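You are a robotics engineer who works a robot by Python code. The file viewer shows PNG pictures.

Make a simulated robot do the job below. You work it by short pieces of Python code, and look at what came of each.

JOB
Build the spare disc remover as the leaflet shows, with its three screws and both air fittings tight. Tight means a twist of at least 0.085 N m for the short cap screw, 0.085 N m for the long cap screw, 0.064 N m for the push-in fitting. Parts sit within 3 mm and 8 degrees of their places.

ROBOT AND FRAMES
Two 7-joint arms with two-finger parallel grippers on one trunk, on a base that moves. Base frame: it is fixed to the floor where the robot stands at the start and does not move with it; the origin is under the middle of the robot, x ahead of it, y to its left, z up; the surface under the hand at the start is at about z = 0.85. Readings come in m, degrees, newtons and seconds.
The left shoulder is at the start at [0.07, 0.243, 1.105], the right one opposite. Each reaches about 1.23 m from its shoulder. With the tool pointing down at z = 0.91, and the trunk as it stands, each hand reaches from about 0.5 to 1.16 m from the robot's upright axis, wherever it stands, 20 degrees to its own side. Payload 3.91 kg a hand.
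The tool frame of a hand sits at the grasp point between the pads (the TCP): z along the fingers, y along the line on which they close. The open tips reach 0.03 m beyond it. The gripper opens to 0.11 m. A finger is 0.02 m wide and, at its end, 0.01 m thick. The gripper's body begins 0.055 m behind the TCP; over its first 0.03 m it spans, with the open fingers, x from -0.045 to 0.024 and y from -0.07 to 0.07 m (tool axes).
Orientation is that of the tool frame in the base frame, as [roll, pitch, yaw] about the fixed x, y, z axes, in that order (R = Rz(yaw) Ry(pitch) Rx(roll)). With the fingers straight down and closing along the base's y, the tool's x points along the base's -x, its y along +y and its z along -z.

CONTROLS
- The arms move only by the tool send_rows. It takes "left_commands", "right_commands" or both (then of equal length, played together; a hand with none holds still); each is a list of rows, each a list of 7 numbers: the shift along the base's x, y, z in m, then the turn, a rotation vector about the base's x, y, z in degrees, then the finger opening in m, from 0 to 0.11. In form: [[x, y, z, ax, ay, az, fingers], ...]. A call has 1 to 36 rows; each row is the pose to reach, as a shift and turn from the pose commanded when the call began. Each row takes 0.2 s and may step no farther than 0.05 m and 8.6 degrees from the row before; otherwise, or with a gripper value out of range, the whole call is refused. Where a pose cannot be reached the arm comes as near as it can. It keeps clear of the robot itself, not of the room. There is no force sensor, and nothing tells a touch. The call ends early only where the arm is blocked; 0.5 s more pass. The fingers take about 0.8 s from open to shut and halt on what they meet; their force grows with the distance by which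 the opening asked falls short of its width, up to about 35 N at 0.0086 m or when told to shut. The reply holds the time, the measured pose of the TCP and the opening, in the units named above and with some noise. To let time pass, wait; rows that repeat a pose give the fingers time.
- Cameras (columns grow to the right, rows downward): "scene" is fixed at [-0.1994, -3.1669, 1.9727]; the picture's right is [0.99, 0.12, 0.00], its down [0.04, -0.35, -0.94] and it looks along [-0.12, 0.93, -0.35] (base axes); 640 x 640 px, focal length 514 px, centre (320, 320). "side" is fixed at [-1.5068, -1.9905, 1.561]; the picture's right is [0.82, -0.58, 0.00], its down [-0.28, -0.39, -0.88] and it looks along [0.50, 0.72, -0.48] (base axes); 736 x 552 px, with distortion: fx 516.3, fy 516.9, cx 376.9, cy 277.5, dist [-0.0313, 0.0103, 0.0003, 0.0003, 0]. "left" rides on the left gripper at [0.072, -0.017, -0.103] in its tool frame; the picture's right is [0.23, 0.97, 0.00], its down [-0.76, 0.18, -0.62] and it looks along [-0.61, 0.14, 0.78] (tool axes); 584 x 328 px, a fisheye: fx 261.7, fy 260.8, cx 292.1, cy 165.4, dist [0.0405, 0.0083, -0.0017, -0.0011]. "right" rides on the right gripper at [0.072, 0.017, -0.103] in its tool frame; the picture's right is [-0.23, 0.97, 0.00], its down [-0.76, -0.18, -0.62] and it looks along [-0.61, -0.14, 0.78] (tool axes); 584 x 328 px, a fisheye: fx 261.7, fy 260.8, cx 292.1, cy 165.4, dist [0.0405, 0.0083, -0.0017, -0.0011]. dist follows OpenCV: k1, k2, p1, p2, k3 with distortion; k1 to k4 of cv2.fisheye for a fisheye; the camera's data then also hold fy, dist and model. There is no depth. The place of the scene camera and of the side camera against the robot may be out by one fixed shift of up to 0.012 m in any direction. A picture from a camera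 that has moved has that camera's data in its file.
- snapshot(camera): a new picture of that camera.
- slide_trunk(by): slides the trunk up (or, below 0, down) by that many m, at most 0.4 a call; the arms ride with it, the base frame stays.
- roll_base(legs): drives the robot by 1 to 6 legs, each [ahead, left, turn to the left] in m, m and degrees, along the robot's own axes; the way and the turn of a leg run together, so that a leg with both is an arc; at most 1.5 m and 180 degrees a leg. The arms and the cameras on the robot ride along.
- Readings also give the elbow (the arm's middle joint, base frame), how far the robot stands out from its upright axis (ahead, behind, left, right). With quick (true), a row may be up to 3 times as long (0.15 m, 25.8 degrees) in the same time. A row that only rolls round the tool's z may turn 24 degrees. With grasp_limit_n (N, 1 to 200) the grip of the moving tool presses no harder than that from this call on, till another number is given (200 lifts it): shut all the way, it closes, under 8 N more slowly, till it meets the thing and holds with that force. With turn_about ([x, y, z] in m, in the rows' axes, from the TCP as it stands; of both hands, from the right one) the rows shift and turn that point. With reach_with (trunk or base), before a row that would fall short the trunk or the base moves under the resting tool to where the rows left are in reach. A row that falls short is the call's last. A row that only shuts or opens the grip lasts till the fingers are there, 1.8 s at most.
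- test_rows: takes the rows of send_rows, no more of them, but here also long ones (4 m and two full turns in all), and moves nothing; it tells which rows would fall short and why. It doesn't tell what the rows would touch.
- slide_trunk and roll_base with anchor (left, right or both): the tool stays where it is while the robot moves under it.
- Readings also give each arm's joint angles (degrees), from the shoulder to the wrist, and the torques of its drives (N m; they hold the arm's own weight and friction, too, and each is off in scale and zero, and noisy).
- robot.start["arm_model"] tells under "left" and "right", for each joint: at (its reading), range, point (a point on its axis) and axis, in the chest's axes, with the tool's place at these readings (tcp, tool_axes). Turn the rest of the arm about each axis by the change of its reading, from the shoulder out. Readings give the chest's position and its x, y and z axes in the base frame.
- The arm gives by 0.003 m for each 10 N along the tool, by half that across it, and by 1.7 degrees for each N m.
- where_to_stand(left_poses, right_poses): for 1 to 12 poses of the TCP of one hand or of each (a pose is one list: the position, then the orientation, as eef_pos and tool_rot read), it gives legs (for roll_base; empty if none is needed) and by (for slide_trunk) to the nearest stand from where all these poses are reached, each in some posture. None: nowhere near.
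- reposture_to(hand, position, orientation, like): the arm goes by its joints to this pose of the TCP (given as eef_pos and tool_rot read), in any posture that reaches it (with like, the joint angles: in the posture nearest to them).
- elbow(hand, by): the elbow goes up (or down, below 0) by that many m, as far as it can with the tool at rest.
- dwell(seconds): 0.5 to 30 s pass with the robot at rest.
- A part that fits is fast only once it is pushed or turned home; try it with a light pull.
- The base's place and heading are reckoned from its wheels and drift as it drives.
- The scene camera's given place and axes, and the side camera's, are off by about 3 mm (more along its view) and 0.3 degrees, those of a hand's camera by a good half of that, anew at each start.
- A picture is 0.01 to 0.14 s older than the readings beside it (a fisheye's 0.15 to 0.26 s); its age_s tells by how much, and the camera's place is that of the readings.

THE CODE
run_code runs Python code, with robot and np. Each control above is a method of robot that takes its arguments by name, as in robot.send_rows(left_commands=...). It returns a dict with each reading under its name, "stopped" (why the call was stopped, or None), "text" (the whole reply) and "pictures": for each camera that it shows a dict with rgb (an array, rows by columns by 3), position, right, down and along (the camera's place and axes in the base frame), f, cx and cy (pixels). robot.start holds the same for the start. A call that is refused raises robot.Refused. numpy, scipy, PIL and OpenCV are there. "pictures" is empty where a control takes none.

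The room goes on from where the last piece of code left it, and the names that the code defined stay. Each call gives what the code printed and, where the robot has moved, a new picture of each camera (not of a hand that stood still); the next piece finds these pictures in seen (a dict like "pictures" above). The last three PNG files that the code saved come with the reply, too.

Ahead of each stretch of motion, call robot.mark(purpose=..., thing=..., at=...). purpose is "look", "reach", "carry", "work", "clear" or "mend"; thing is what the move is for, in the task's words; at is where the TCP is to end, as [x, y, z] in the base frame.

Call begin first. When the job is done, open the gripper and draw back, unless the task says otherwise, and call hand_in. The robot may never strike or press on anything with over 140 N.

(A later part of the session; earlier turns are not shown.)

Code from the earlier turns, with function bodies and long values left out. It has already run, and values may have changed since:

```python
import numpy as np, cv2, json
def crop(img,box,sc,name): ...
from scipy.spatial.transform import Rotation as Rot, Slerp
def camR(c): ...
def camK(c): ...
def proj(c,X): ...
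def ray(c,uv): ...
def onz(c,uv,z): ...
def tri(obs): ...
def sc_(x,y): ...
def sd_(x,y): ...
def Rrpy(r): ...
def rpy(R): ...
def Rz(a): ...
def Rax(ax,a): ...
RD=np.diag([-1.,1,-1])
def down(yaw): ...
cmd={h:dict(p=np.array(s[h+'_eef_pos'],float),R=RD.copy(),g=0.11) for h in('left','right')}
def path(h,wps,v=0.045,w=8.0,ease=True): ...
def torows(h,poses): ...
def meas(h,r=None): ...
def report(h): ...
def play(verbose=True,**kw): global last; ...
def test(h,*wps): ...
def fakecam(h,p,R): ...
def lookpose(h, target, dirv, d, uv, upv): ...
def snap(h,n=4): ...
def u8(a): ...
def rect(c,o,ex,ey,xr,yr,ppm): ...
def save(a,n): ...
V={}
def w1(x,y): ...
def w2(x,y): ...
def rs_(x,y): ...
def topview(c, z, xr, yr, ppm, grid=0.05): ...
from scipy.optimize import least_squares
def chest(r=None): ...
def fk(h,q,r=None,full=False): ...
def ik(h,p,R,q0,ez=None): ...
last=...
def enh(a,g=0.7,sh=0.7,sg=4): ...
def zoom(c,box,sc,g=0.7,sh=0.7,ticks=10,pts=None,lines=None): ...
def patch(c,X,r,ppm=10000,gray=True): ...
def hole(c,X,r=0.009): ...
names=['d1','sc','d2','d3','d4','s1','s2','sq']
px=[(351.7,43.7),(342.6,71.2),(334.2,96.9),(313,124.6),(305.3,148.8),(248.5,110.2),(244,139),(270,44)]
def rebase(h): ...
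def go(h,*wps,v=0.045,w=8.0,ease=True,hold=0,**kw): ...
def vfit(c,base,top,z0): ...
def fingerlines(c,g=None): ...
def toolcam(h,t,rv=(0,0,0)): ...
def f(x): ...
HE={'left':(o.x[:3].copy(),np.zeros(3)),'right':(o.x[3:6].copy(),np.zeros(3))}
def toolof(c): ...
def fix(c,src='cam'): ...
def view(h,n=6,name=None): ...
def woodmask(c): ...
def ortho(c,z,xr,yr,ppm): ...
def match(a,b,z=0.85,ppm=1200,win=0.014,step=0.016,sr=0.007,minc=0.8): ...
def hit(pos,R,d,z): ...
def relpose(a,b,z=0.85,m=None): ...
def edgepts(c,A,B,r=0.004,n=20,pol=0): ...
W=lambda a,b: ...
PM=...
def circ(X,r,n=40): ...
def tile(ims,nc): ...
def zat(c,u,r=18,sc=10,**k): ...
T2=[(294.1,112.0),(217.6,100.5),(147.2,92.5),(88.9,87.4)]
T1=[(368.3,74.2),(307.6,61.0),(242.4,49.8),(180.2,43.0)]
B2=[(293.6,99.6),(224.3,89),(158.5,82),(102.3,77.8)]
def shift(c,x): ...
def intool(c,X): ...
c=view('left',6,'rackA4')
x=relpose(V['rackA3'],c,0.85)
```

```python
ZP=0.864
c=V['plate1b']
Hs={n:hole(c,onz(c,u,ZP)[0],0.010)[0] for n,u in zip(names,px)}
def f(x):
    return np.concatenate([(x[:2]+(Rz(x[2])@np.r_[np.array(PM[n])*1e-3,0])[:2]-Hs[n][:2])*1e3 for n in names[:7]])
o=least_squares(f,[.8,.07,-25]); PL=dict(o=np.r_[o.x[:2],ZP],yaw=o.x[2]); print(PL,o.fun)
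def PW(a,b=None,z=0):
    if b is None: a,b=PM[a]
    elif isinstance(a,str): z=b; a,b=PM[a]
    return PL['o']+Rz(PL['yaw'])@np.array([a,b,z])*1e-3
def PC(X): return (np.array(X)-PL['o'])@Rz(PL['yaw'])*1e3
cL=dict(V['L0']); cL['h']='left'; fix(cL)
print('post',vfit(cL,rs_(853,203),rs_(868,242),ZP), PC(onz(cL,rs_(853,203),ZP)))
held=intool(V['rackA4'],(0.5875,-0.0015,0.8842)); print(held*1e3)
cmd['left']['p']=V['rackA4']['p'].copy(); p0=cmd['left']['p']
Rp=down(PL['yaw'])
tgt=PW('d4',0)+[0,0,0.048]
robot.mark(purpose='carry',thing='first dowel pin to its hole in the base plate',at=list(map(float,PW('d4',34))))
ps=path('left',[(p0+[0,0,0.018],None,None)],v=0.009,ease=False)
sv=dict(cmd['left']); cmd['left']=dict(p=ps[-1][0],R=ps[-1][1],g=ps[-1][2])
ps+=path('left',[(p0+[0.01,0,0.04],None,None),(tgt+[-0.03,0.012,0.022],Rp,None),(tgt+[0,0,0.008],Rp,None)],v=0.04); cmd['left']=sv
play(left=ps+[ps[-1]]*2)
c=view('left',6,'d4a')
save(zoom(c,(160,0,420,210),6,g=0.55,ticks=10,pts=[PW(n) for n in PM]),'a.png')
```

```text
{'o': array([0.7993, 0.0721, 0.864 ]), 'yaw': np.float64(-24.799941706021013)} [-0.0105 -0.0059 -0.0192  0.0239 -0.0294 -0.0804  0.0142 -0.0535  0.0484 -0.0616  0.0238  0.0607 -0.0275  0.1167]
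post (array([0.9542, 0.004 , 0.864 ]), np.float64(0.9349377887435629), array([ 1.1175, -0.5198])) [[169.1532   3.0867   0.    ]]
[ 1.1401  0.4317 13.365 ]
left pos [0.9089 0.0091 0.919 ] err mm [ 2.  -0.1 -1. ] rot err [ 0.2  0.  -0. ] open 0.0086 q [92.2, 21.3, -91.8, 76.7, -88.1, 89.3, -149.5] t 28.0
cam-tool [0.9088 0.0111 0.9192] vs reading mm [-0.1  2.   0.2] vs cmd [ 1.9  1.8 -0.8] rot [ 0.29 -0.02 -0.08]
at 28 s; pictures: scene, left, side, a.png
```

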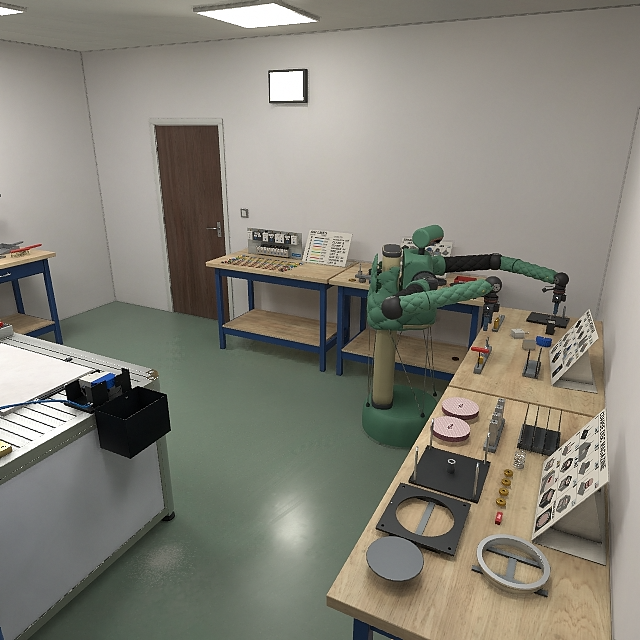

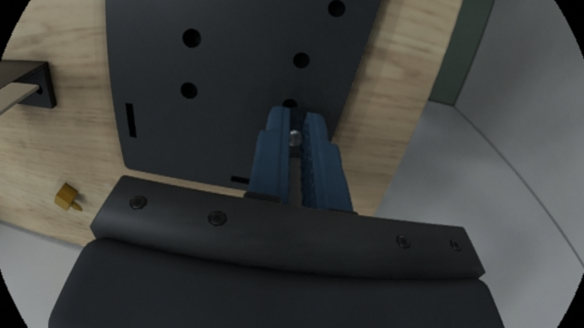

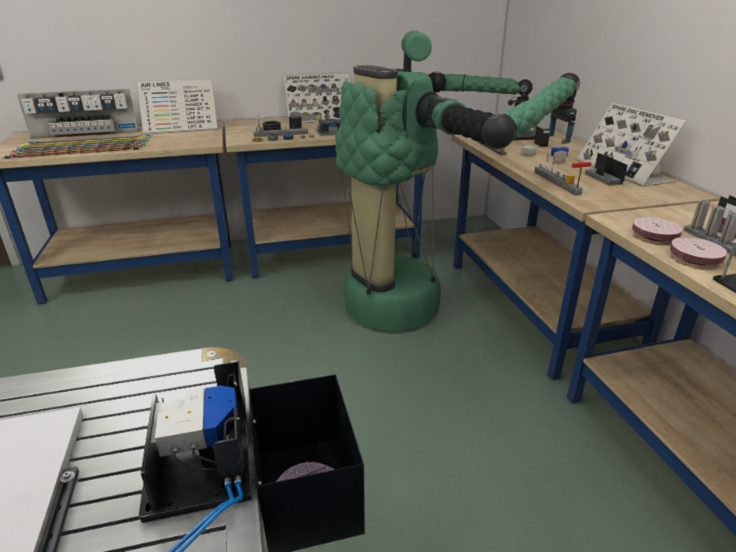

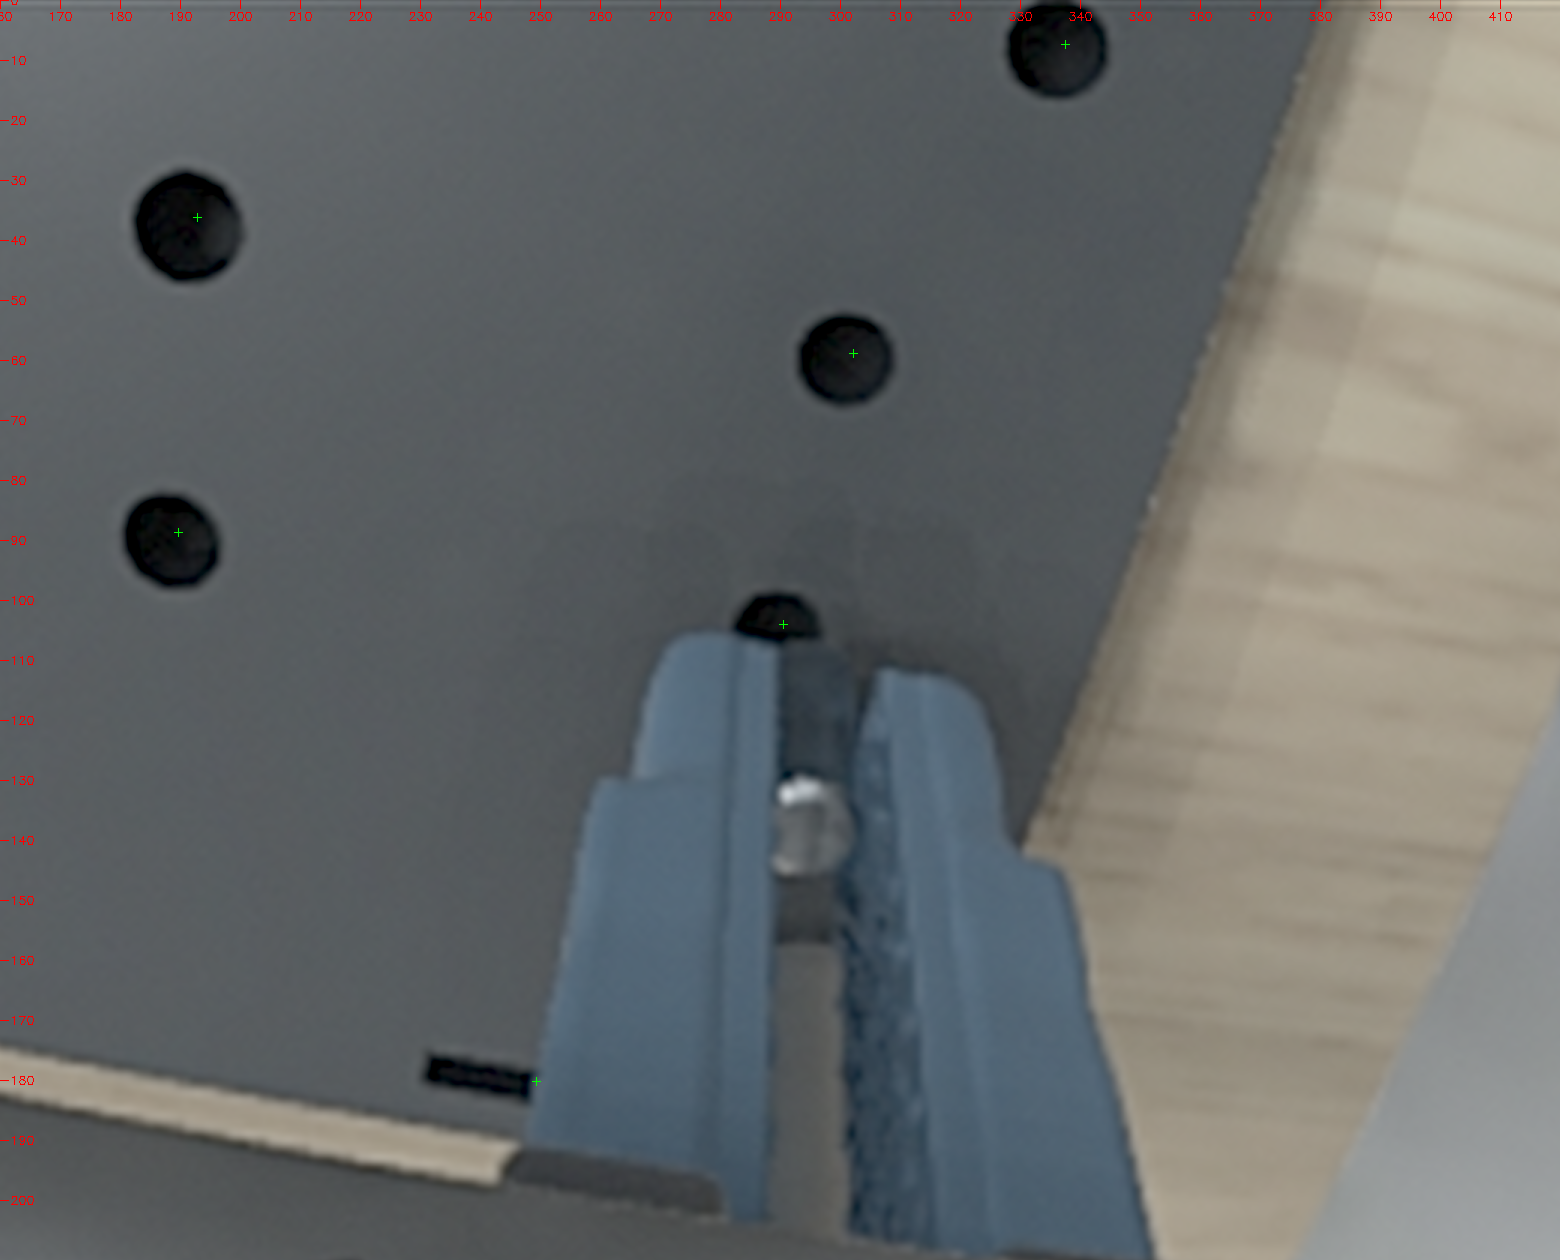

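```python
def box(x,y,z): return np.array([[a,b,c_] for a in x for b in y for c_ in z],float)
def hull_px(c,Wp,m,val=1):
    Wp=np.asarray(Wp); n=len(Wp)
    if n<=16: Wp=np.vstack([Wp]+[(Wp[i]+Wp[j])/2 for i in range(n) for j in range(i)])
    u=proj(c,Wp); cv2.fillConvexPoly(m,cv2.convexHull(np.round(np.clip(u,-2000,2000)).astype(np.int32)),val)
def gripmask(c,extra=(),dil=5):
    m=np.zeros((328,584),np.uint8); g=c['g']
    for sg in(-1,1):
        for y1,z0,z1 in((.012,0,.031),(.019,-.03,.004),(.026,-.058,-.025)):
            hull_px(c,c['p']+box((-.011,.011),(sg*g/2,sg*(g/2+y1)),(z0,z1))@c['M'].T,m)
    poly=np.array([(0,327),(75,225),(120,172),(300,200),(465,221),(490,275),(583,327)])
    if c['h']=='right': poly=np.array([(0,327),(92,280),(115,221),(300,202),(492,165),(516,220),(583,327)])
    cv2.fillPoly(m,[poly.astype(np.int32)],1)
    for E in extra: hull_px(c,E,m)
    m=cv2.dilate(m,np.ones((dil,dil),np.uint8)); m[:2]=1; m[-2:]=1; m[:,:3]=1; m[:,-3:]=1
    yy,xx=np.mgrid[:328,:584]; m[np.hypot(xx-292,yy-165)>305]=1
    return m
# edge samples: rows of [X(3), N(3), polarity]; polarity +1: brighter along N, -1: darker, 0: either
def e_circ(X,r,pol,n=24,a0=0,a1=360):
    t=np.radians(np.linspace(a0,a1,n,endpoint=False)); N=np.stack([np.cos(t),np.sin(t),0*t],1)
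    return np.c_[np.array(X)+r*N,N,np.full(n,pol)]
def e_line(A,B,N,pol,n=10):
    return np.c_[np.linspace(A,B,n+2)[1:-1],np.tile(N,(n,1)),np.full(n,pol)]
def e_rect(X,a,b,pol,na=6,nb=6):
    X=np.array(X,float); o=[]
    for sg in(-1,1):
        if na: o.append(e_line(X+[-a/2,sg*b/2,0],X+[a/2,sg*b/2,0],[0,sg,0],pol,na))
        if nb: o.append(e_line(X+[sg*a/2,-b/2,0],X+[sg*a/2,b/2,0],[sg,0,0],pol,nb))
    return np.vstack(o)
def e_tf(E,o,R): return np.c_[o+E[:,:3]@R.T,E[:,3:6]@R.T,E[:,6]]
def findedges(c,E,mask,sr,chan=None,mins=0.035):
    G=np.asarray(c['rgb'],np.float32); G=G.mean(2) if chan is None else (G@np.array(chan,np.float32))
    G=G.astype(np.float32)
    u=proj(c,E[:,:3]); un=proj(c,E[:,:3]+E[:,3:6]*1e-4)-u
    T=E[:,7:10] if E.shape[1]>7 else np.cross(E[:,3:6],[0,0,1.])
    ut=proj(c,E[:,:3]+T*1e-4)-u; ut/=np.linalg.norm(ut,axis=1,keepdims=True)+1e-12
    n=np.stack([-ut[:,1],ut[:,0]],1); n*=np.sign((n*un).sum(1))[:,None]
    ss=np.arange(-sr-1.5,sr+1.51,0.1); Q=u[:,None,:]+ss[None,:,None]*n[:,None,:]
    pr=0
    for t in(-.7,0,.7):
        q=(Q+t*ut[:,None,:]).astype(np.float32); pr=pr+cv2.remap(G,q[...,0],q[...,1],cv2.INTER_CUBIC)/3
    q=Q.astype(np.float32); mk=cv2.remap(mask,q[...,0],q[...,1],cv2.INTER_NEAREST,borderValue=1)
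    g=np.gradient(cv2.GaussianBlur(pr,(0,0),sigmaX=4,sigmaY=1e-3),axis=1)*10
    g=np.where(E[:,6:7]==0,np.abs(g),g*E[:,6:7]); g2=g[:,15:-15]; k=g2.argmax(1); i=np.arange(len(E))
    st=g2[i,k]/(np.abs(pr[i,k+15])+20 if chan is None else 100)
    ok=(k>0)&(k<g2.shape[1]-1)&(st>mins)&(mk[i,k+15]==0)&(mk[:,len(ss)//2]==0)
    return u+ss[k+15][:,None]*n,n,ok,st
def camshifted(c,x):
    d=dict(c); return shift(d,x)
def fitcam(c,E,extra=(),srs=(5,2.5,1.5),rs=(0.12,0.12,0.5),verbose=True):
    mask=gripmask(c,extra); x=np.zeros(6)
    for sr in srs:
        u,n,ok,st=findedges(camshifted(c,x),E,mask,sr)
        f=lambda x: np.r_[((proj(camshifted(c,x),E[ok,:3])-u[ok])*n[ok]).sum(1)/0.35,x[3:]/rs,x[:3]/5]
        o=least_squares(f,x,loss='cauchy'); x=o.x
    sd=np.sqrt(np.diag(np.linalg.inv(o.jac.T@o.jac))); r=o.fun[:-6]*0.35
    if verbose: print('fit',np.round(x,2),'sd',np.round(sd,2),'n',ok.sum(),'med',round(float(np.median(np.abs(r))),2),'out',(np.abs(r)>0.8).sum())
    shift(c,x); c['ep']=u[ok]; res=np.full(len(E),np.nan); res[ok]=r; return res
PD={'d':4.85e-3,'sc':2.7e-3,'s':5.9e-3}
POUT=dict(x0=-18.1,x1=205,y0=-140.3,y1=23.3)
def plateparts(skip=()):
    D={}
    for n in('d1','d2','d3','d4','sc','s1','s2'):
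        D[n]=e_circ(np.r_[PM[n],0]*1e-3,PD['sc' if n=='sc' else n[0]],1)
    D['sq']=e_rect(np.r_[PM['sq'],0]*1e-3,SQ,SQ,1,4,4)
    D['slotA']=e_rect(np.r_[PM['slotA'],0]*1e-3,SL[0],SL[1],1,10,2); D['slotB']=e_rect(np.r_[PM['slotB'],0]*1e-3,SL[0],SL[1],1,10,2); D['slotC']=e_rect(np.r_[PM['slotC'],0]*1e-3,SL[1],SL[0],1,2,10)
    x0,x1,y0,y1=[POUT[k]*1e-3 for k in('x0','x1','y0','y1')]
    D['L']=e_line([x0,y1,0],[x1,y1,0],[0,1,0],1,30); D['R']=e_line([x0,y0,0],[x1,y0,0],[0,-1,0],1,30); D['F']=e_line([x1,y0,0],[x1,y1,0],[1,0,0],1,24); D['N']=e_line([x0,y0,0],[x0,y1,0],[-1,0,0],1,24)
    return {k:e_tf(v,PL['o'],Rz(PL['yaw'])) for k,v in D.items() if k not in skip}
SQ=9.8e-3; SL=(29.6e-3,5.6e-3)
def platefix(c,skip=(),extra=(),detail=False,**k):
    sk=set(skip); q=PC(c['position'])
    if q[0]<POUT['x0']: sk.add('N')
    if q[0]>POUT['x1']: sk.add('F')
    if q[1]>POUT['y1']: sk.add('L')
    if q[1]<POUT['y0']: sk.add('R')
    D=plateparts(sk); res=fitcam(c,np.vstack(list(D.values())),extra,**k)
    if detail:
        i=0
        for n,v in D.items():
            r=res[i:i+len(v)]; i+=len(v)
            if np.isfinite(r).any(): print(' ',n,np.isfinite(r).sum(),np.round(np.nanmedian(r),2),np.round(np.nanstd(r),2),end=';')
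        print()
    print('tool in plate mm',np.round(PC(c['p']),2),'tilt',np.round(np.degrees(Rot.from_matrix(Rz(-PL['yaw'])@c['M']@RD.T).as_rotvec()),2))
def cylpts(X,r,z0,z1): return np.vstack([circ((X[0],X[1],z0),r,12),circ((X[0],X[1],z1),r,12)])
for k in('plate1b','d4a'):
    c=fix(V[k]); ex_=[c['p']+box((-.005,.007),(-.005,.005),(.01,.047))@c['M'].T] if k=='d4a' else []
    platefix(c,extra=ex_+[cylpts(PW(170,2),.008,ZP,0.94)],detail=True,rs=(1,1,1))
c=V['d4a']; print('dowel axis at plate',PC(c['p']+c['M']@(held+[0,0,0.032])))
save(zoom(c,(255,85,335,165),12,g=0.5,ticks=5,lines=[[circ(c['p']+c['M']@(held+[0,0,d]),.0045) for d in(0,0.030)],[circ(PW('d4'),.00485)]]),'a.png')
```

```text
fit [-0.71  0.51 -0.79 -0.13 -0.19 -0.02] sd [0.45 0.64 0.35 0.14 0.11 0.04] n 276 med 0.11 out 0
  d1 24 -0.09 0.12;  d2 24 0.0 0.07;  d3 24 0.1 0.11;  d4 24 0.11 0.09;  sc 24 0.2 0.17;  s1 24 0.01 0.11;  s2 24 0.09 0.12;  sq 16 -0.1 0.32;  slotA 24 -0.3 0.12;  slotB 24 -0.09 0.09;  slotC 15 -0.08 0.19;  L 29 -0.2 0.2;
tool in plate mm [ 37.98 -45.71 135.69] tilt [ 0.04  0.03 -0.17]
fit [-0.14  2.49 -1.54 -0.52  0.06 -0.22] sd [0.89 0.56 0.3  0.18 0.32 0.06] n 130 med 0.19 out 0
  d2 19 -0.21 0.16;  d3 24 -0.21 0.2;  d4 2 -0.55 0.15;  s1 24 -0.19 0.13;  s2 24 -0.1 0.09;  slotB 24 -0.37 0.13;  L 13 -0.19 0.22;
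tool in plate mm [124.2   -8.53  53.75] tilt [-0.23 -0.05 -0.3 ]
dowel axis at plate [123.1015  -8.27     8.3851]
at 28 s; pictures: a.png
```

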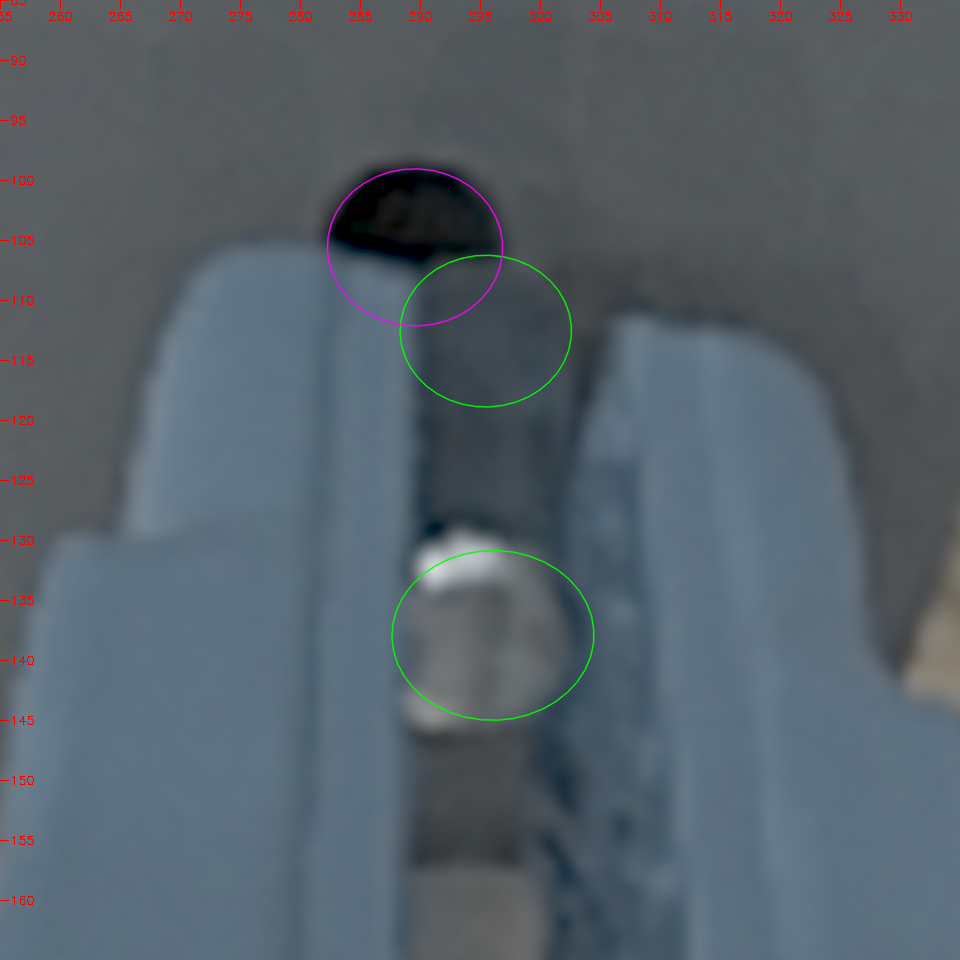

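```python
POUT.update(x1=208,y0=-143,y1=23); PD.update(d=4.9e-3,s=5.95e-3)
held=np.array([0.0011,0.0,0.0134])
def heldbox(c,x,y,z): return c['p']+box(x,y,z)@c['M'].T
POST=lambda: cylpts(PW(170,2),.008,ZP,0.94)
def dowelfix(c,skip=(),detail=False,extra=()):
    platefix(fix(c),skip=skip,extra=[heldbox(c,(-.005,.007),(-.005,.005),(.01,.047)),POST(),*extra],detail=detail,rs=(.3,.3,1))
    tip=c['p']+c['M']@(held+[0,0,0.031]); print('tip',np.round(PC(tip),2)); return tip
c=V['d4a']; tip=dowelfix(c,detail=True)
def nudge(h,c,d,R=None,g=None,**k):
    cmd[h]['p']=c['p'].copy(); k.setdefault('hold',2); return go(h,(c['p']+d,R,g),**k)
nudge('left',c,PW('d4',3.5)-tip,v=0.005)
c=view('left',6,'d4b'); tip=dowelfix(c,detail=True)
save(zoom(c,(255,85,335,165),8,g=0.5,ticks=5,lines=[[circ(c['p']+c['M']@(held+[0,0,d]),.0045) for d in(0,0.030)],[circ(PW('d4'),.00485)]]),'a.png')
```

```text
fit [-0.07  1.01 -1.16 -0.01  0.09 -0.23] sd [0.63 0.36 0.23 0.12 0.22 0.06] n 156 med 0.21 out 11
  d2 19 -0.21 0.15;  d3 24 -0.19 0.18;  d4 2 -0.45 0.1;  s1 24 -0.05 0.13;  s2 24 0.01 0.17;  slotB 24 -0.35 0.43;  L 13 -0.83 0.31;  R 18 -0.22 0.2;  F 8 -0.34 0.12;
tool in plate mm [124.46  -9.03  53.98] tilt [ 0.22  0.18 -0.31]
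tip [123.22  -8.85   9.59]
left pos [0.9075 0.007  0.9133] err mm [-0.4 -1.6  1.4] rot err [ 0.2  0.  -0. ] open 0.0086 q [91.8, 21.0, -91.9, 76.7, -88.4, 88.9, -149.2] t 28.9
cam-tool [0.9076 0.0068 0.9136] vs reading mm [ 0.1 -0.2  0.3] vs cmd [-0.3 -1.8  1.7] rot [ 0.28 -0.07 -0.07]
fit [-0.47  0.49 -2.78  0.06 -0.28 -0.14] sd [0.55 0.31 0.19 0.11 0.2  0.05] n 146 med 0.11 out 6
  d2 19 -0.21 0.24;  d3 24 -0.19 0.15;  s1 24 -0.1 0.13;  s2 24 -0.02 0.1;  slotB 24 -0.31 0.33;  L 13 -0.8 0.16;  R 18 -0.1 0.11;
tool in plate mm [125.56 -13.57  47.19] tilt [ 0.46 -0.18 -0.21]
tip [124.59 -13.21   2.79]
at 29 s; pictures: scene, left, side, a.png
```

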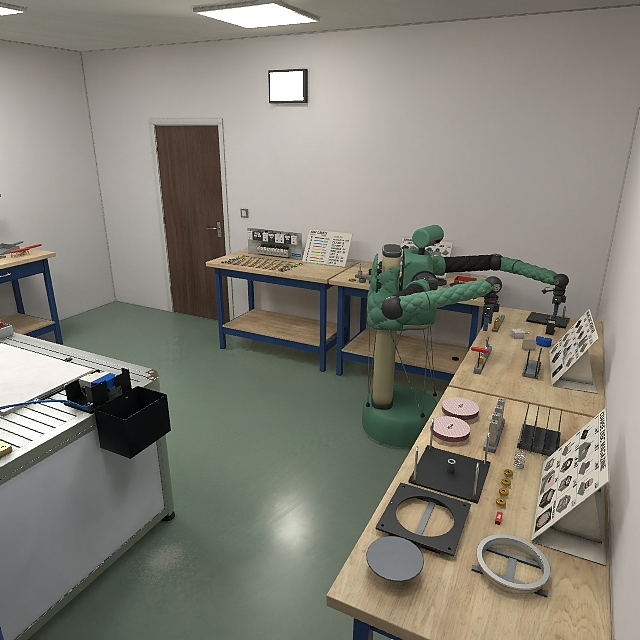

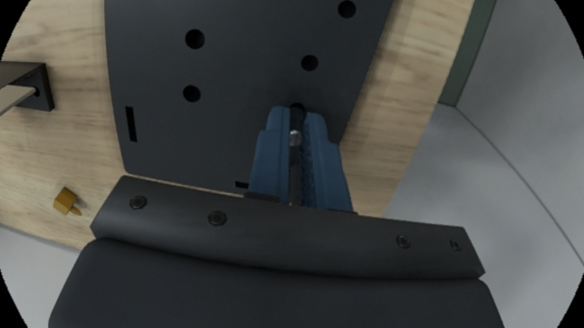

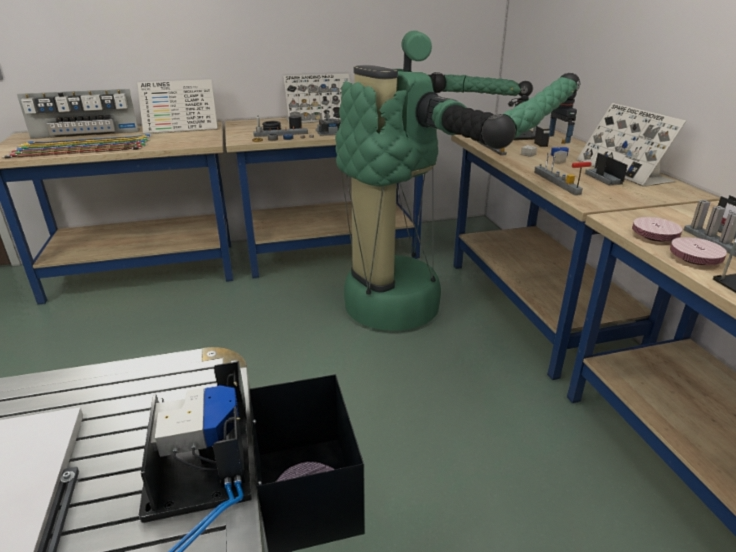

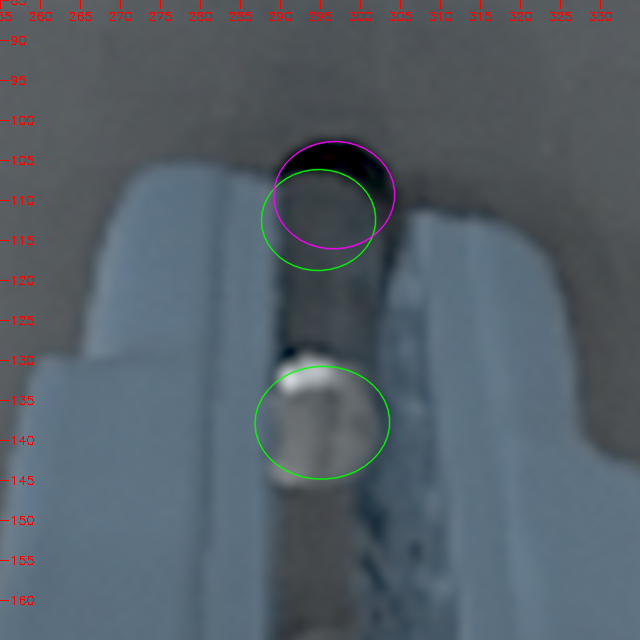

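```python
POUT.update(y1=23.5); PD.update(d=4.8e-3); SL=(29.4e-3,5.2e-3)
c=V['d4b']; tip=dowelfix(c)
d=PW('d4',-4)-tip; d[:2]*=0.8; print(d*1e3)
cmd['left']['p']=c['p'].copy()
go('left',(c['p']+[d[0],d[1],-0.001],None,None),(c['p']+d,None,None),v=0.002,ease=False,hold=2)
c=view('left',6,'d4c'); tip=dowelfix(c,detail=True)
save(zoom(c,(255,85,335,165),8,g=0.5,ticks=5,lines=[[circ(c['p']+c['M']@(held+[0,0,d]),.0045) for d in(0,0.030)],[circ(PW('d4'),.00485)]]),'a.png')
print(last['left_joint torques'])
```

```text
fit [-0.57  0.25 -2.74  0.13 -0.29 -0.09] sd [0.47 0.28 0.17 0.09 0.17 0.05] n 146 med 0.19 out 10
tool in plate mm [125.52 -13.63  47.24] tilt [ 0.53 -0.16 -0.16]
tip [124.54 -13.22   2.84]
[ 0.0143  1.066  -6.8384]
left pos [0.9064 0.0083 0.9056] err mm [-1.2  0.1  1.2] rot err [ 0.1 -0.2 -0.1] open 0.0086 q [91.5, 21.3, -92.0, 77.1, -88.7, 88.4, -149.1] t 30.2
cam-tool [0.9071 0.009  0.9066] vs reading mm [0.7 0.7 1. ] vs cmd [-0.5  0.8  2.2] rot [ 0.06 -0.27 -0.03]
fit [-1.26 -0.27 -1.59  0.21 -0.35 -0.17] sd [0.4  0.25 0.15 0.09 0.14 0.05] n 150 med 0.19 out 15
  d2 24 -0.4 0.33;  d3 24 -0.41 0.23;  s1 24 -0.01 0.14;  s2 24 -0.1 0.17;  slotB 24 -0.51 0.43;  L 12 -0.02 0.22;  R 18 -0.04 0.09;
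tool in plate mm [123.73 -12.52  41.44] tilt [ 0.5  -0.44 -0.2 ]
tip [122.98 -12.13  -2.97]
[38.0, 0.61, 17.36, -0.01, 1.31, 0.27, 0.01]
at 30 s; pictures: scene, left, side, a.png
```

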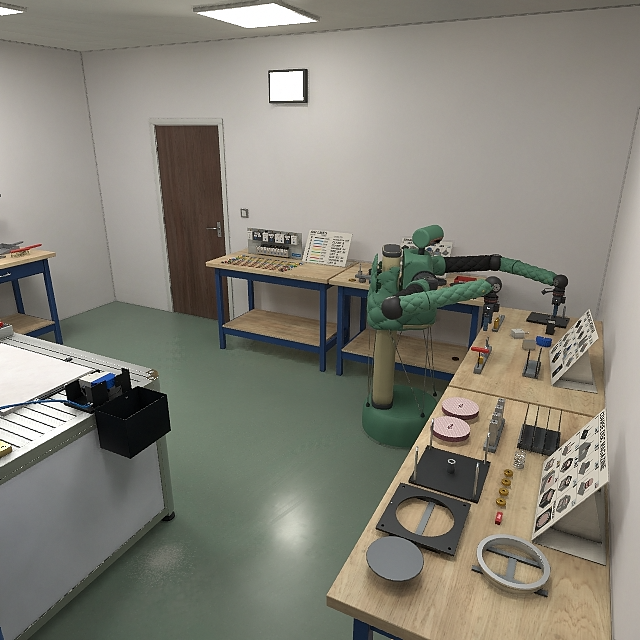

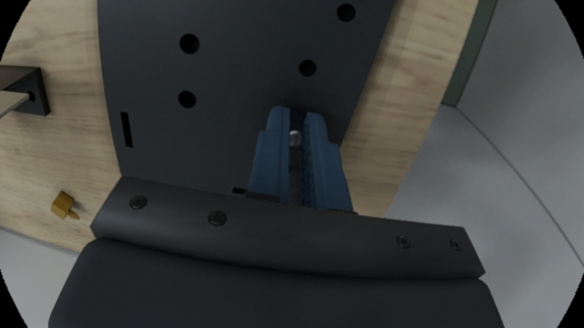

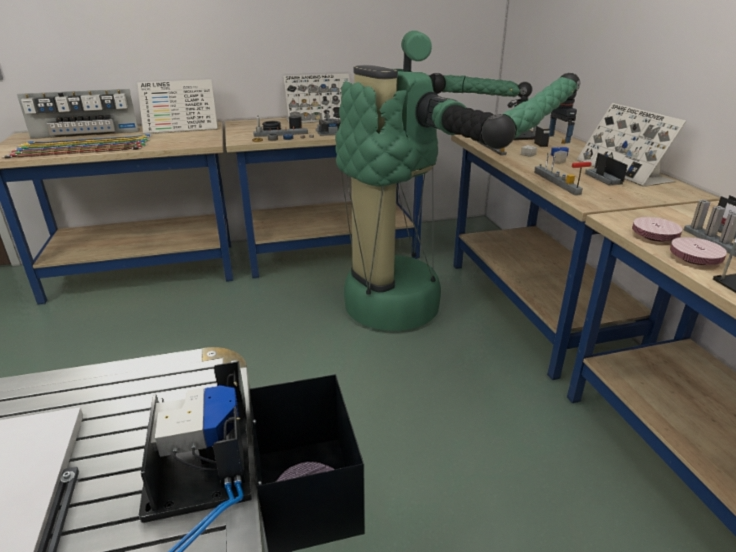

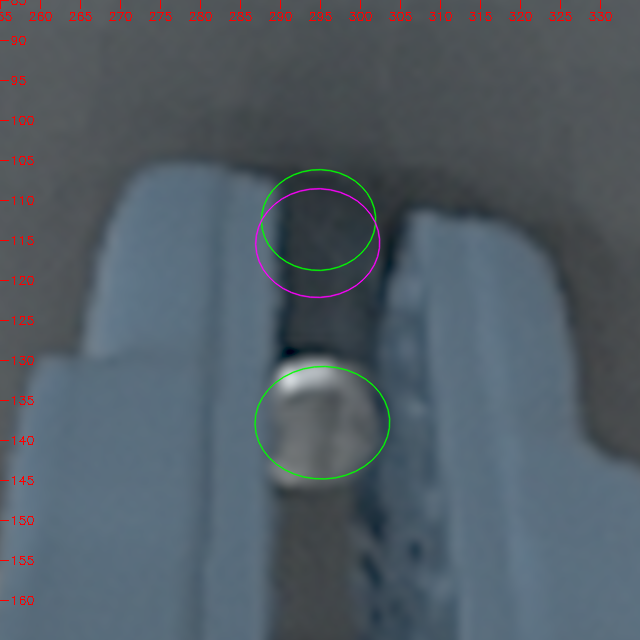

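```python
PD.update(d=5.0e-3,s=6.0e-3,sc=2.8e-3); SL=(30e-3,6e-3); SQ=10e-3
c=V['d4c']; tip=dowelfix(c,detail=True)
robot.mark(purpose='work',thing='push the dowel pin home',at=list(map(float,PW('d4',33))))
go('left',(cmd['left']['p']+Rz(PL['yaw'])@[0.0005,0,-0.0085],None,None),v=0.003,ease=False,hold=2)
c=view('left',6,'d4d'); tip=dowelfix(c,detail=True)
save(zoom(c,(255,85,335,165),8,g=0.5,ticks=5,lines=[[circ(c['p']+c['M']@(held+[0,0,d]),.0045) for d in(0,0.030)],[circ(PW('d4'),.005)]]),'a.png')
print(last['left_joint torques'])
```

```text
fit [-1.55  0.15 -1.56  0.1  -0.46 -0.22] sd [0.41 0.26 0.17 0.09 0.16 0.04] n 150 med 0.11 out 0
  d2 24 -0.1 0.16;  d3 24 -0.1 0.12;  s1 24 0.0 0.13;  s2 24 -0.0 0.15;  slotB 24 -0.1 0.18;  L 12 -0.31 0.23;  R 18 -0.28 0.13;
tool in plate mm [123.58 -12.41  41.65] tilt [ 0.45 -0.6  -0.25]
tip [122.95 -12.06  -2.76]
left pos [0.908  0.008  0.8961] err mm [-0.   0.   0.2] rot err [ 0.1 -0.3 -0.1] open 0.0086 q [91.0, 21.3, -92.3, 77.1, -89.2, 87.9, -149.0] t 31.3
cam-tool [0.9075 0.0077 0.8968] vs reading mm [-0.5 -0.3  0.7] vs cmd [-0.5 -0.3  0.9] rot [ 0.   -0.32 -0.13]
fit [-1.03  1.4  -2.04  0.11 -0.32 -0.1 ] sd [0.36 0.22 0.15 0.08 0.15 0.04] n 150 med 0.1 out 0
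  d2 24 -0.08 0.15;  d3 24 -0.1 0.13;  s1 24 -0.05 0.14;  s2 24 0.0 0.09;  slotB 24 -0.19 0.18;  L 12 -0.29 0.18;  R 18 -0.3 0.12;
tool in plate mm [124.22 -12.01  31.16] tilt [ 0.37 -0.53 -0.23]
tip [123.53 -11.72 -13.25]
[39.78, 1.26, 19.39, 0.66, 1.65, 0.59, -0.16]
at 31 s; pictures: scene, left, side, a.png
```

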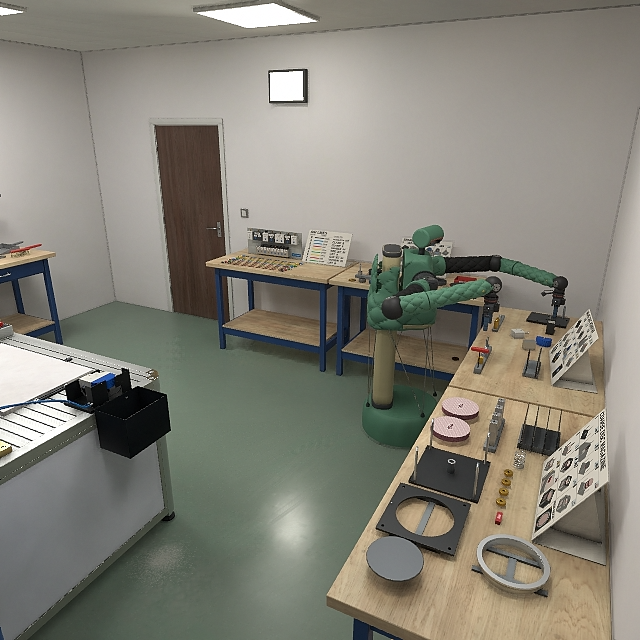

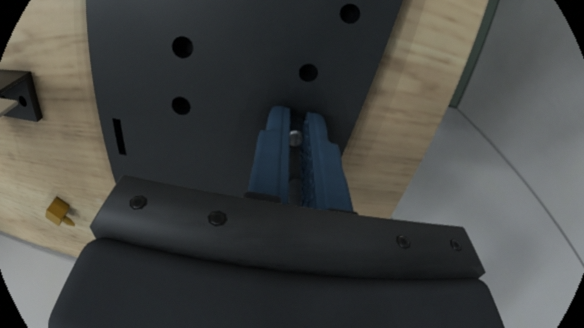

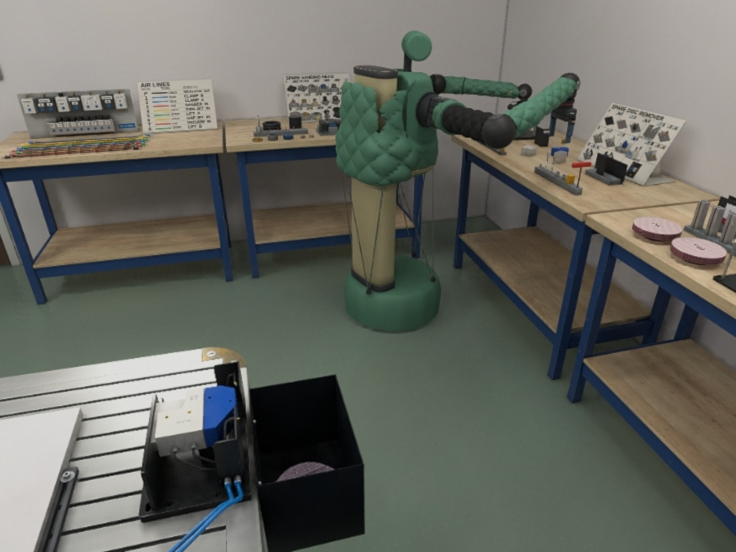

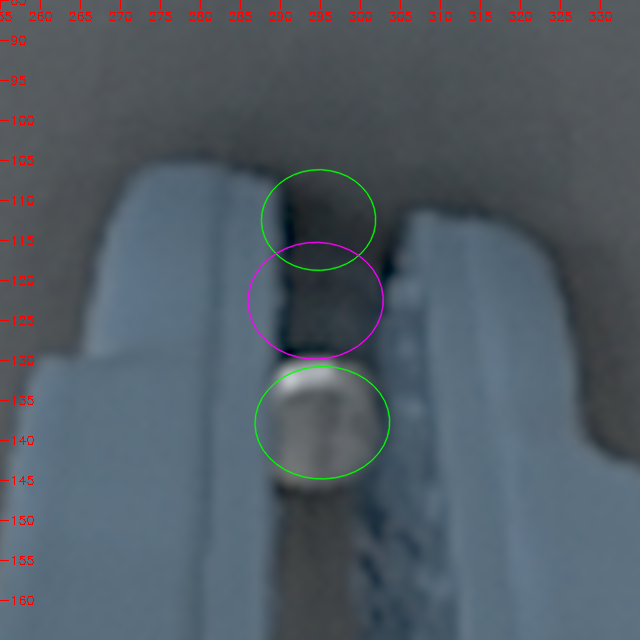

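```python
robot.mark(purpose='clear',thing='first dowel pin',at=list(map(float,PW('d4',33))))
go('left',(None,None,0.02),hold=1)
c=view('left',4,'d4e'); dowelfix(c)
im1=zoom(c,(255,85,335,165),8,g=0.5,ticks=5,lines=[[circ(PW('d4',17.5),.0045)],[circ(PW('d4'),.005)]])
DW=[np.array(x) for x in[(0.5875,-0.0015,0.8842),(0.5706,-0.0487,0.8842),(0.5539,-0.0958,0.8842),(0.537,-0.1427,0.8842)]]
def chain(h,*segs):
    sv=dict(cmd[h]); ps=[]
    for wps,k in segs:
        ps+=path(h,wps,**k); cmd[h]=dict(p=ps[-1][0],R=ps[-1][1],g=ps[-1][2])
    cmd[h]=sv; return ps
def todowel(i):
    p0=cmd['left']['p']; t=DW[i]
    robot.mark(purpose='reach',thing='next dowel pin',at=[float(t[0]),float(t[1]),0.899])
    ps=chain('left',([(p0+[0,0,0.024],None,None)],dict(v=0.012,ease=False)),([(p0+[-0.02,0.005,0.045],None,None),(t+[0.02,0.005,0.062],down(-22),None),(t+[0,0,0.04],None,0.02)],dict(v=0.04)))
    play(left=ps+[ps[-1]]*2)
    c=view('left',4); x=relpose(V['rackA2'],c,0.85); print(x); shift(c,x[0]); print(c['p'],'dowel in tool',intool(c,t)*1e3)
    return c
c=todowel(1)
im2=zoom(c,(200,75,390,155),8,g=0.7,ticks=10,lines=[[circ(d,.0045) for d in DW]])
save(tile([im1,im2],1),'a.png')
```

```text
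left pos [0.9057 0.0067 0.8962] err mm [-2.3 -1.3  0.3] rot err [ 0.2 -0.2 -0.1] open 0.0196 q [91.0, 21.3, -92.3, 77.2, -89.2, 87.9, -148.9] t 32.2
cam-tool [0.9057 0.0086 0.8975] vs reading mm [0.  1.9 1.3] vs cmd [-2.3  0.6  1.6] rot [ 0.19 -0.25 -0.01]
fit [-0.88  0.54 -2.16  0.04 -0.48 -0.23] sd [0.33 0.22 0.15 0.08 0.13 0.04] n 149 med 0.1 out 0
tool in plate mm [123.08 -12.84  31.93] tilt [ 0.51 -0.56 -0.24]
tip [122.41 -12.43 -12.48]
left pos [ 0.5678 -0.0495  0.9268] err mm [-2.8 -0.8  2.6] rot err [ 0.   0.1 -0.1] open 0.0196 q [92.7, 27.0, -90.3, 122.1, -87.7, 89.4, -107.1] t 35.8
cam-tool [ 0.5662 -0.0489  0.928 ] vs reading mm [-1.6  0.6  1.2] vs cmd [-4.4 -0.2  3.8] rot [ 0.05  0.01 -0.27]
(array([ 2.0356, -1.225 , -0.5269, -0.0168, -0.1713,  0.1151]), array([0.1322, 0.1301, 0.0943, 0.0219, 0.0418, 0.0131]), 70, np.float64(0.7054135083922923))
[ 0.5686 -0.05    0.9277] dowel in tool [-1.255   1.8558 43.4818]
at 36 s; pictures: scene, left, side, a.png
```

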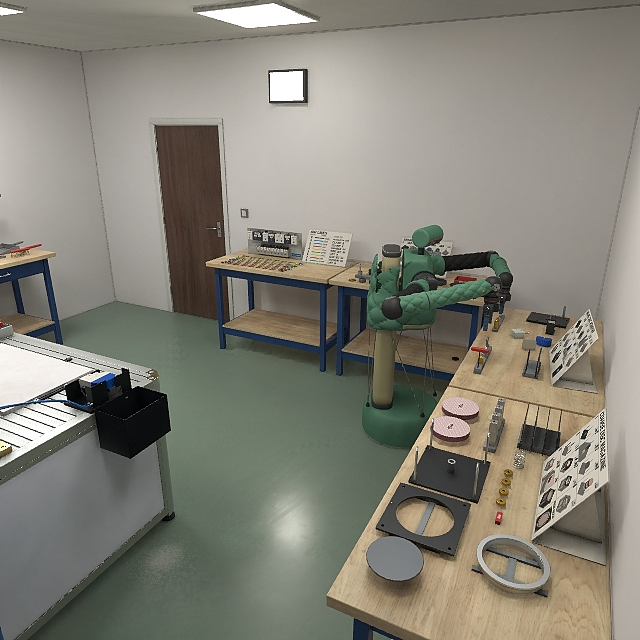

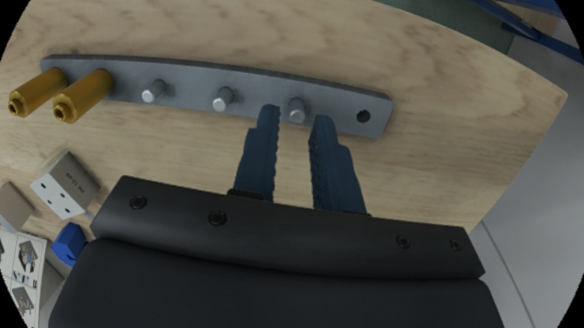

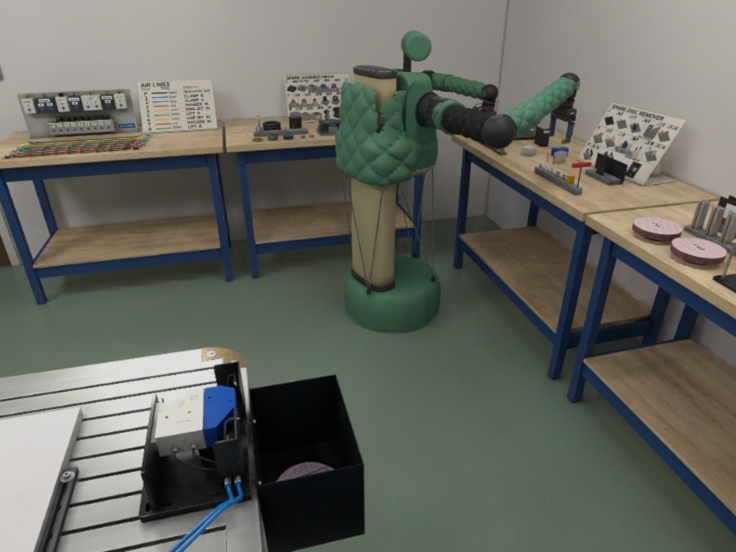

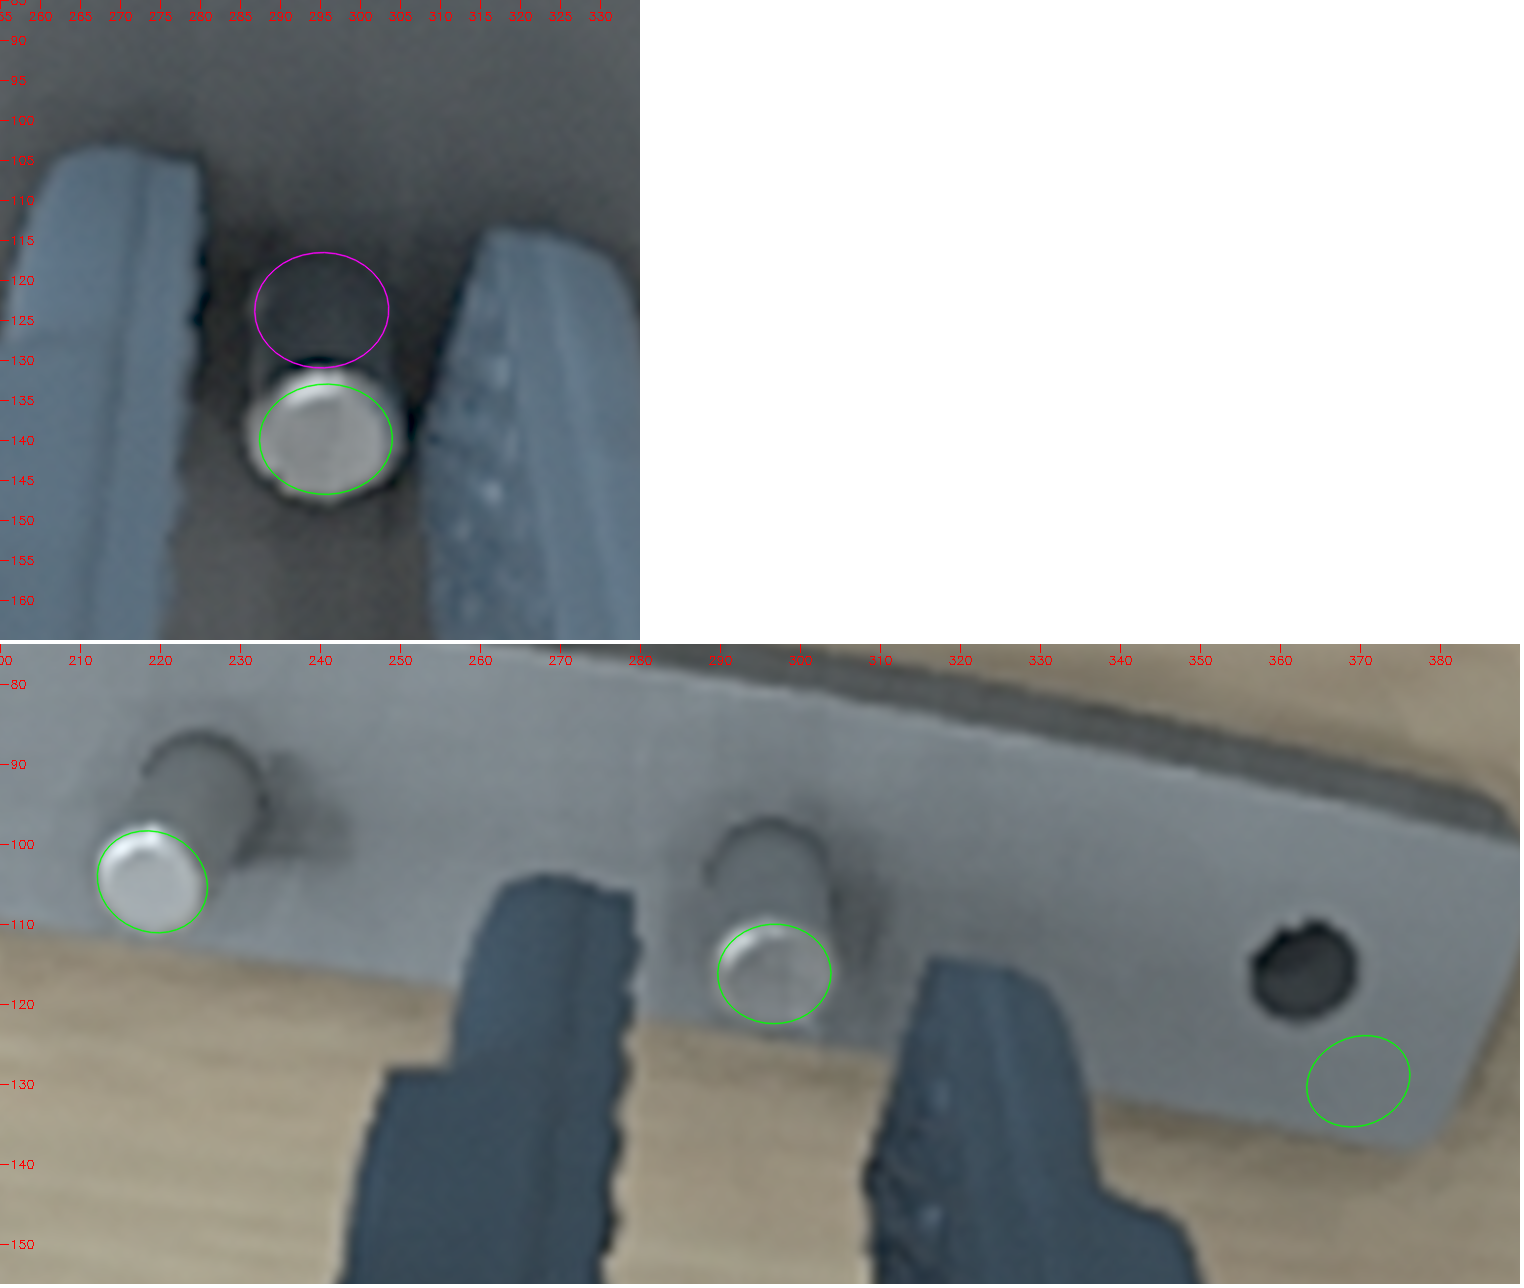

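```python
def pickdowel(i,c,name):
    global held
    t=DW[i]; cmd['left']['p']=c['p'].copy()
    ps=chain('left',([([t[0],t[1],0.915],None,0.018),([t[0],t[1],0.9015],None,0.018)],dict(v=0.012,ease=False)))
    play(left=ps+[ps[-1]],verbose=False)
    go('left',(None,None,0.0),hold=1,grasp_limit_n=25)
    c=view('left',4); x=relpose(V['rackA2'],c,0.85); shift(c,x[0]); held=intool(c,t); print('held',held*1e3,'sd',x[1][:3]); held[1]=0
    im=zoom(c,(265,95,325,155),8,g=0.5,ticks=5,lines=[[circ(c['p']+c['M']@(held+[0,0,d]),.005) for d in(0,0.029)]])
    cmd['left']['p']=c['p'].copy(); p0=c['p']; Rp=down(PL['yaw'])
    tgt=PW(name,0)+[0,0,0.031+held[2]+0.006]-Rp@[held[0],0,0]+[-0.0015,-0.0015,0.001]
    robot.mark(purpose='carry',thing='dowel pin to its hole in the base plate',at=list(map(float,PW(name,33))))
    ps=chain('left',([(p0+[0,0,0.018],None,None)],dict(v=0.009,ease=False)),([(p0+[0.01,0,0.04],None,None),(tgt+[-0.03,0.012,0.028],Rp,None),(tgt,Rp,None)],dict(v=0.04)))
    play(left=ps+[ps[-1]]*2)
    return im
FILLED=['d4']
def dowx(): return [cylpts(PW(n),.0055,ZP,ZP+0.02) for n in FILLED if n[0]=='d']
def dview(name):
    c=view('left',4); tip=dowelfix(c,skip=FILLED,extra=dowx(),detail=False)
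    im=zoom(c,(265,95,325,155),8,g=0.5,ticks=5,lines=[[circ(c['p']+c['M']@(held+[0,0,d]),.005) for d in(0,0.029)],[circ(PW(name),.005)]])
    return c,tip,im
im1=pickdowel(1,c,'d3')
c,tip,im2=dview('d3')
save(tile([im1,im2],2),'a.png')
```

```text
left pos [ 0.5702 -0.0455  0.8998] err mm [-0.4  3.2 -1.7] rot err [ 0.   0.3 -0.2] open 0.0086 q [91.2, 27.3, -92.1, 121.9, -89.9, 87.9, -107.6] t 38.1
cam-tool [ 0.5686 -0.0477  0.8991] vs reading mm [-1.6 -2.2 -0.7] vs cmd [-2.   1.  -2.4] rot [ 0.04  0.3  -0.27]
held [-0.5457 -1.0104 15.0192] sd [0.2196 0.2365 0.1803]
left pos [0.8788 0.0223 0.9169] err mm [ 3.   0.9 -0.1] rot err [ 0.1 -0.  -0.1] open 0.0085 q [92.3, 24.3, -91.6, 82.6, -88.1, 89.2, -146.6] t 41.6
cam-tool [0.8801 0.0227 0.9172] vs reading mm [1.3 0.4 0.3] vs cmd [4.3 1.3 0.2] rot [ 0.06 -0.19 -0.06]
fit [-2.27 -0.39 -1.93  0.04 -0.36 -0.22] sd [0.42 0.33 0.21 0.11 0.15 0.04] n 160 med 0.11 out 1
tool in plate mm [ 92.85 -12.29  51.77] tilt [ 0.32 -0.46 -0.29]
tip [ 93.76 -12.04   5.75]
at 42 s; pictures: scene, left, side, a.png
```

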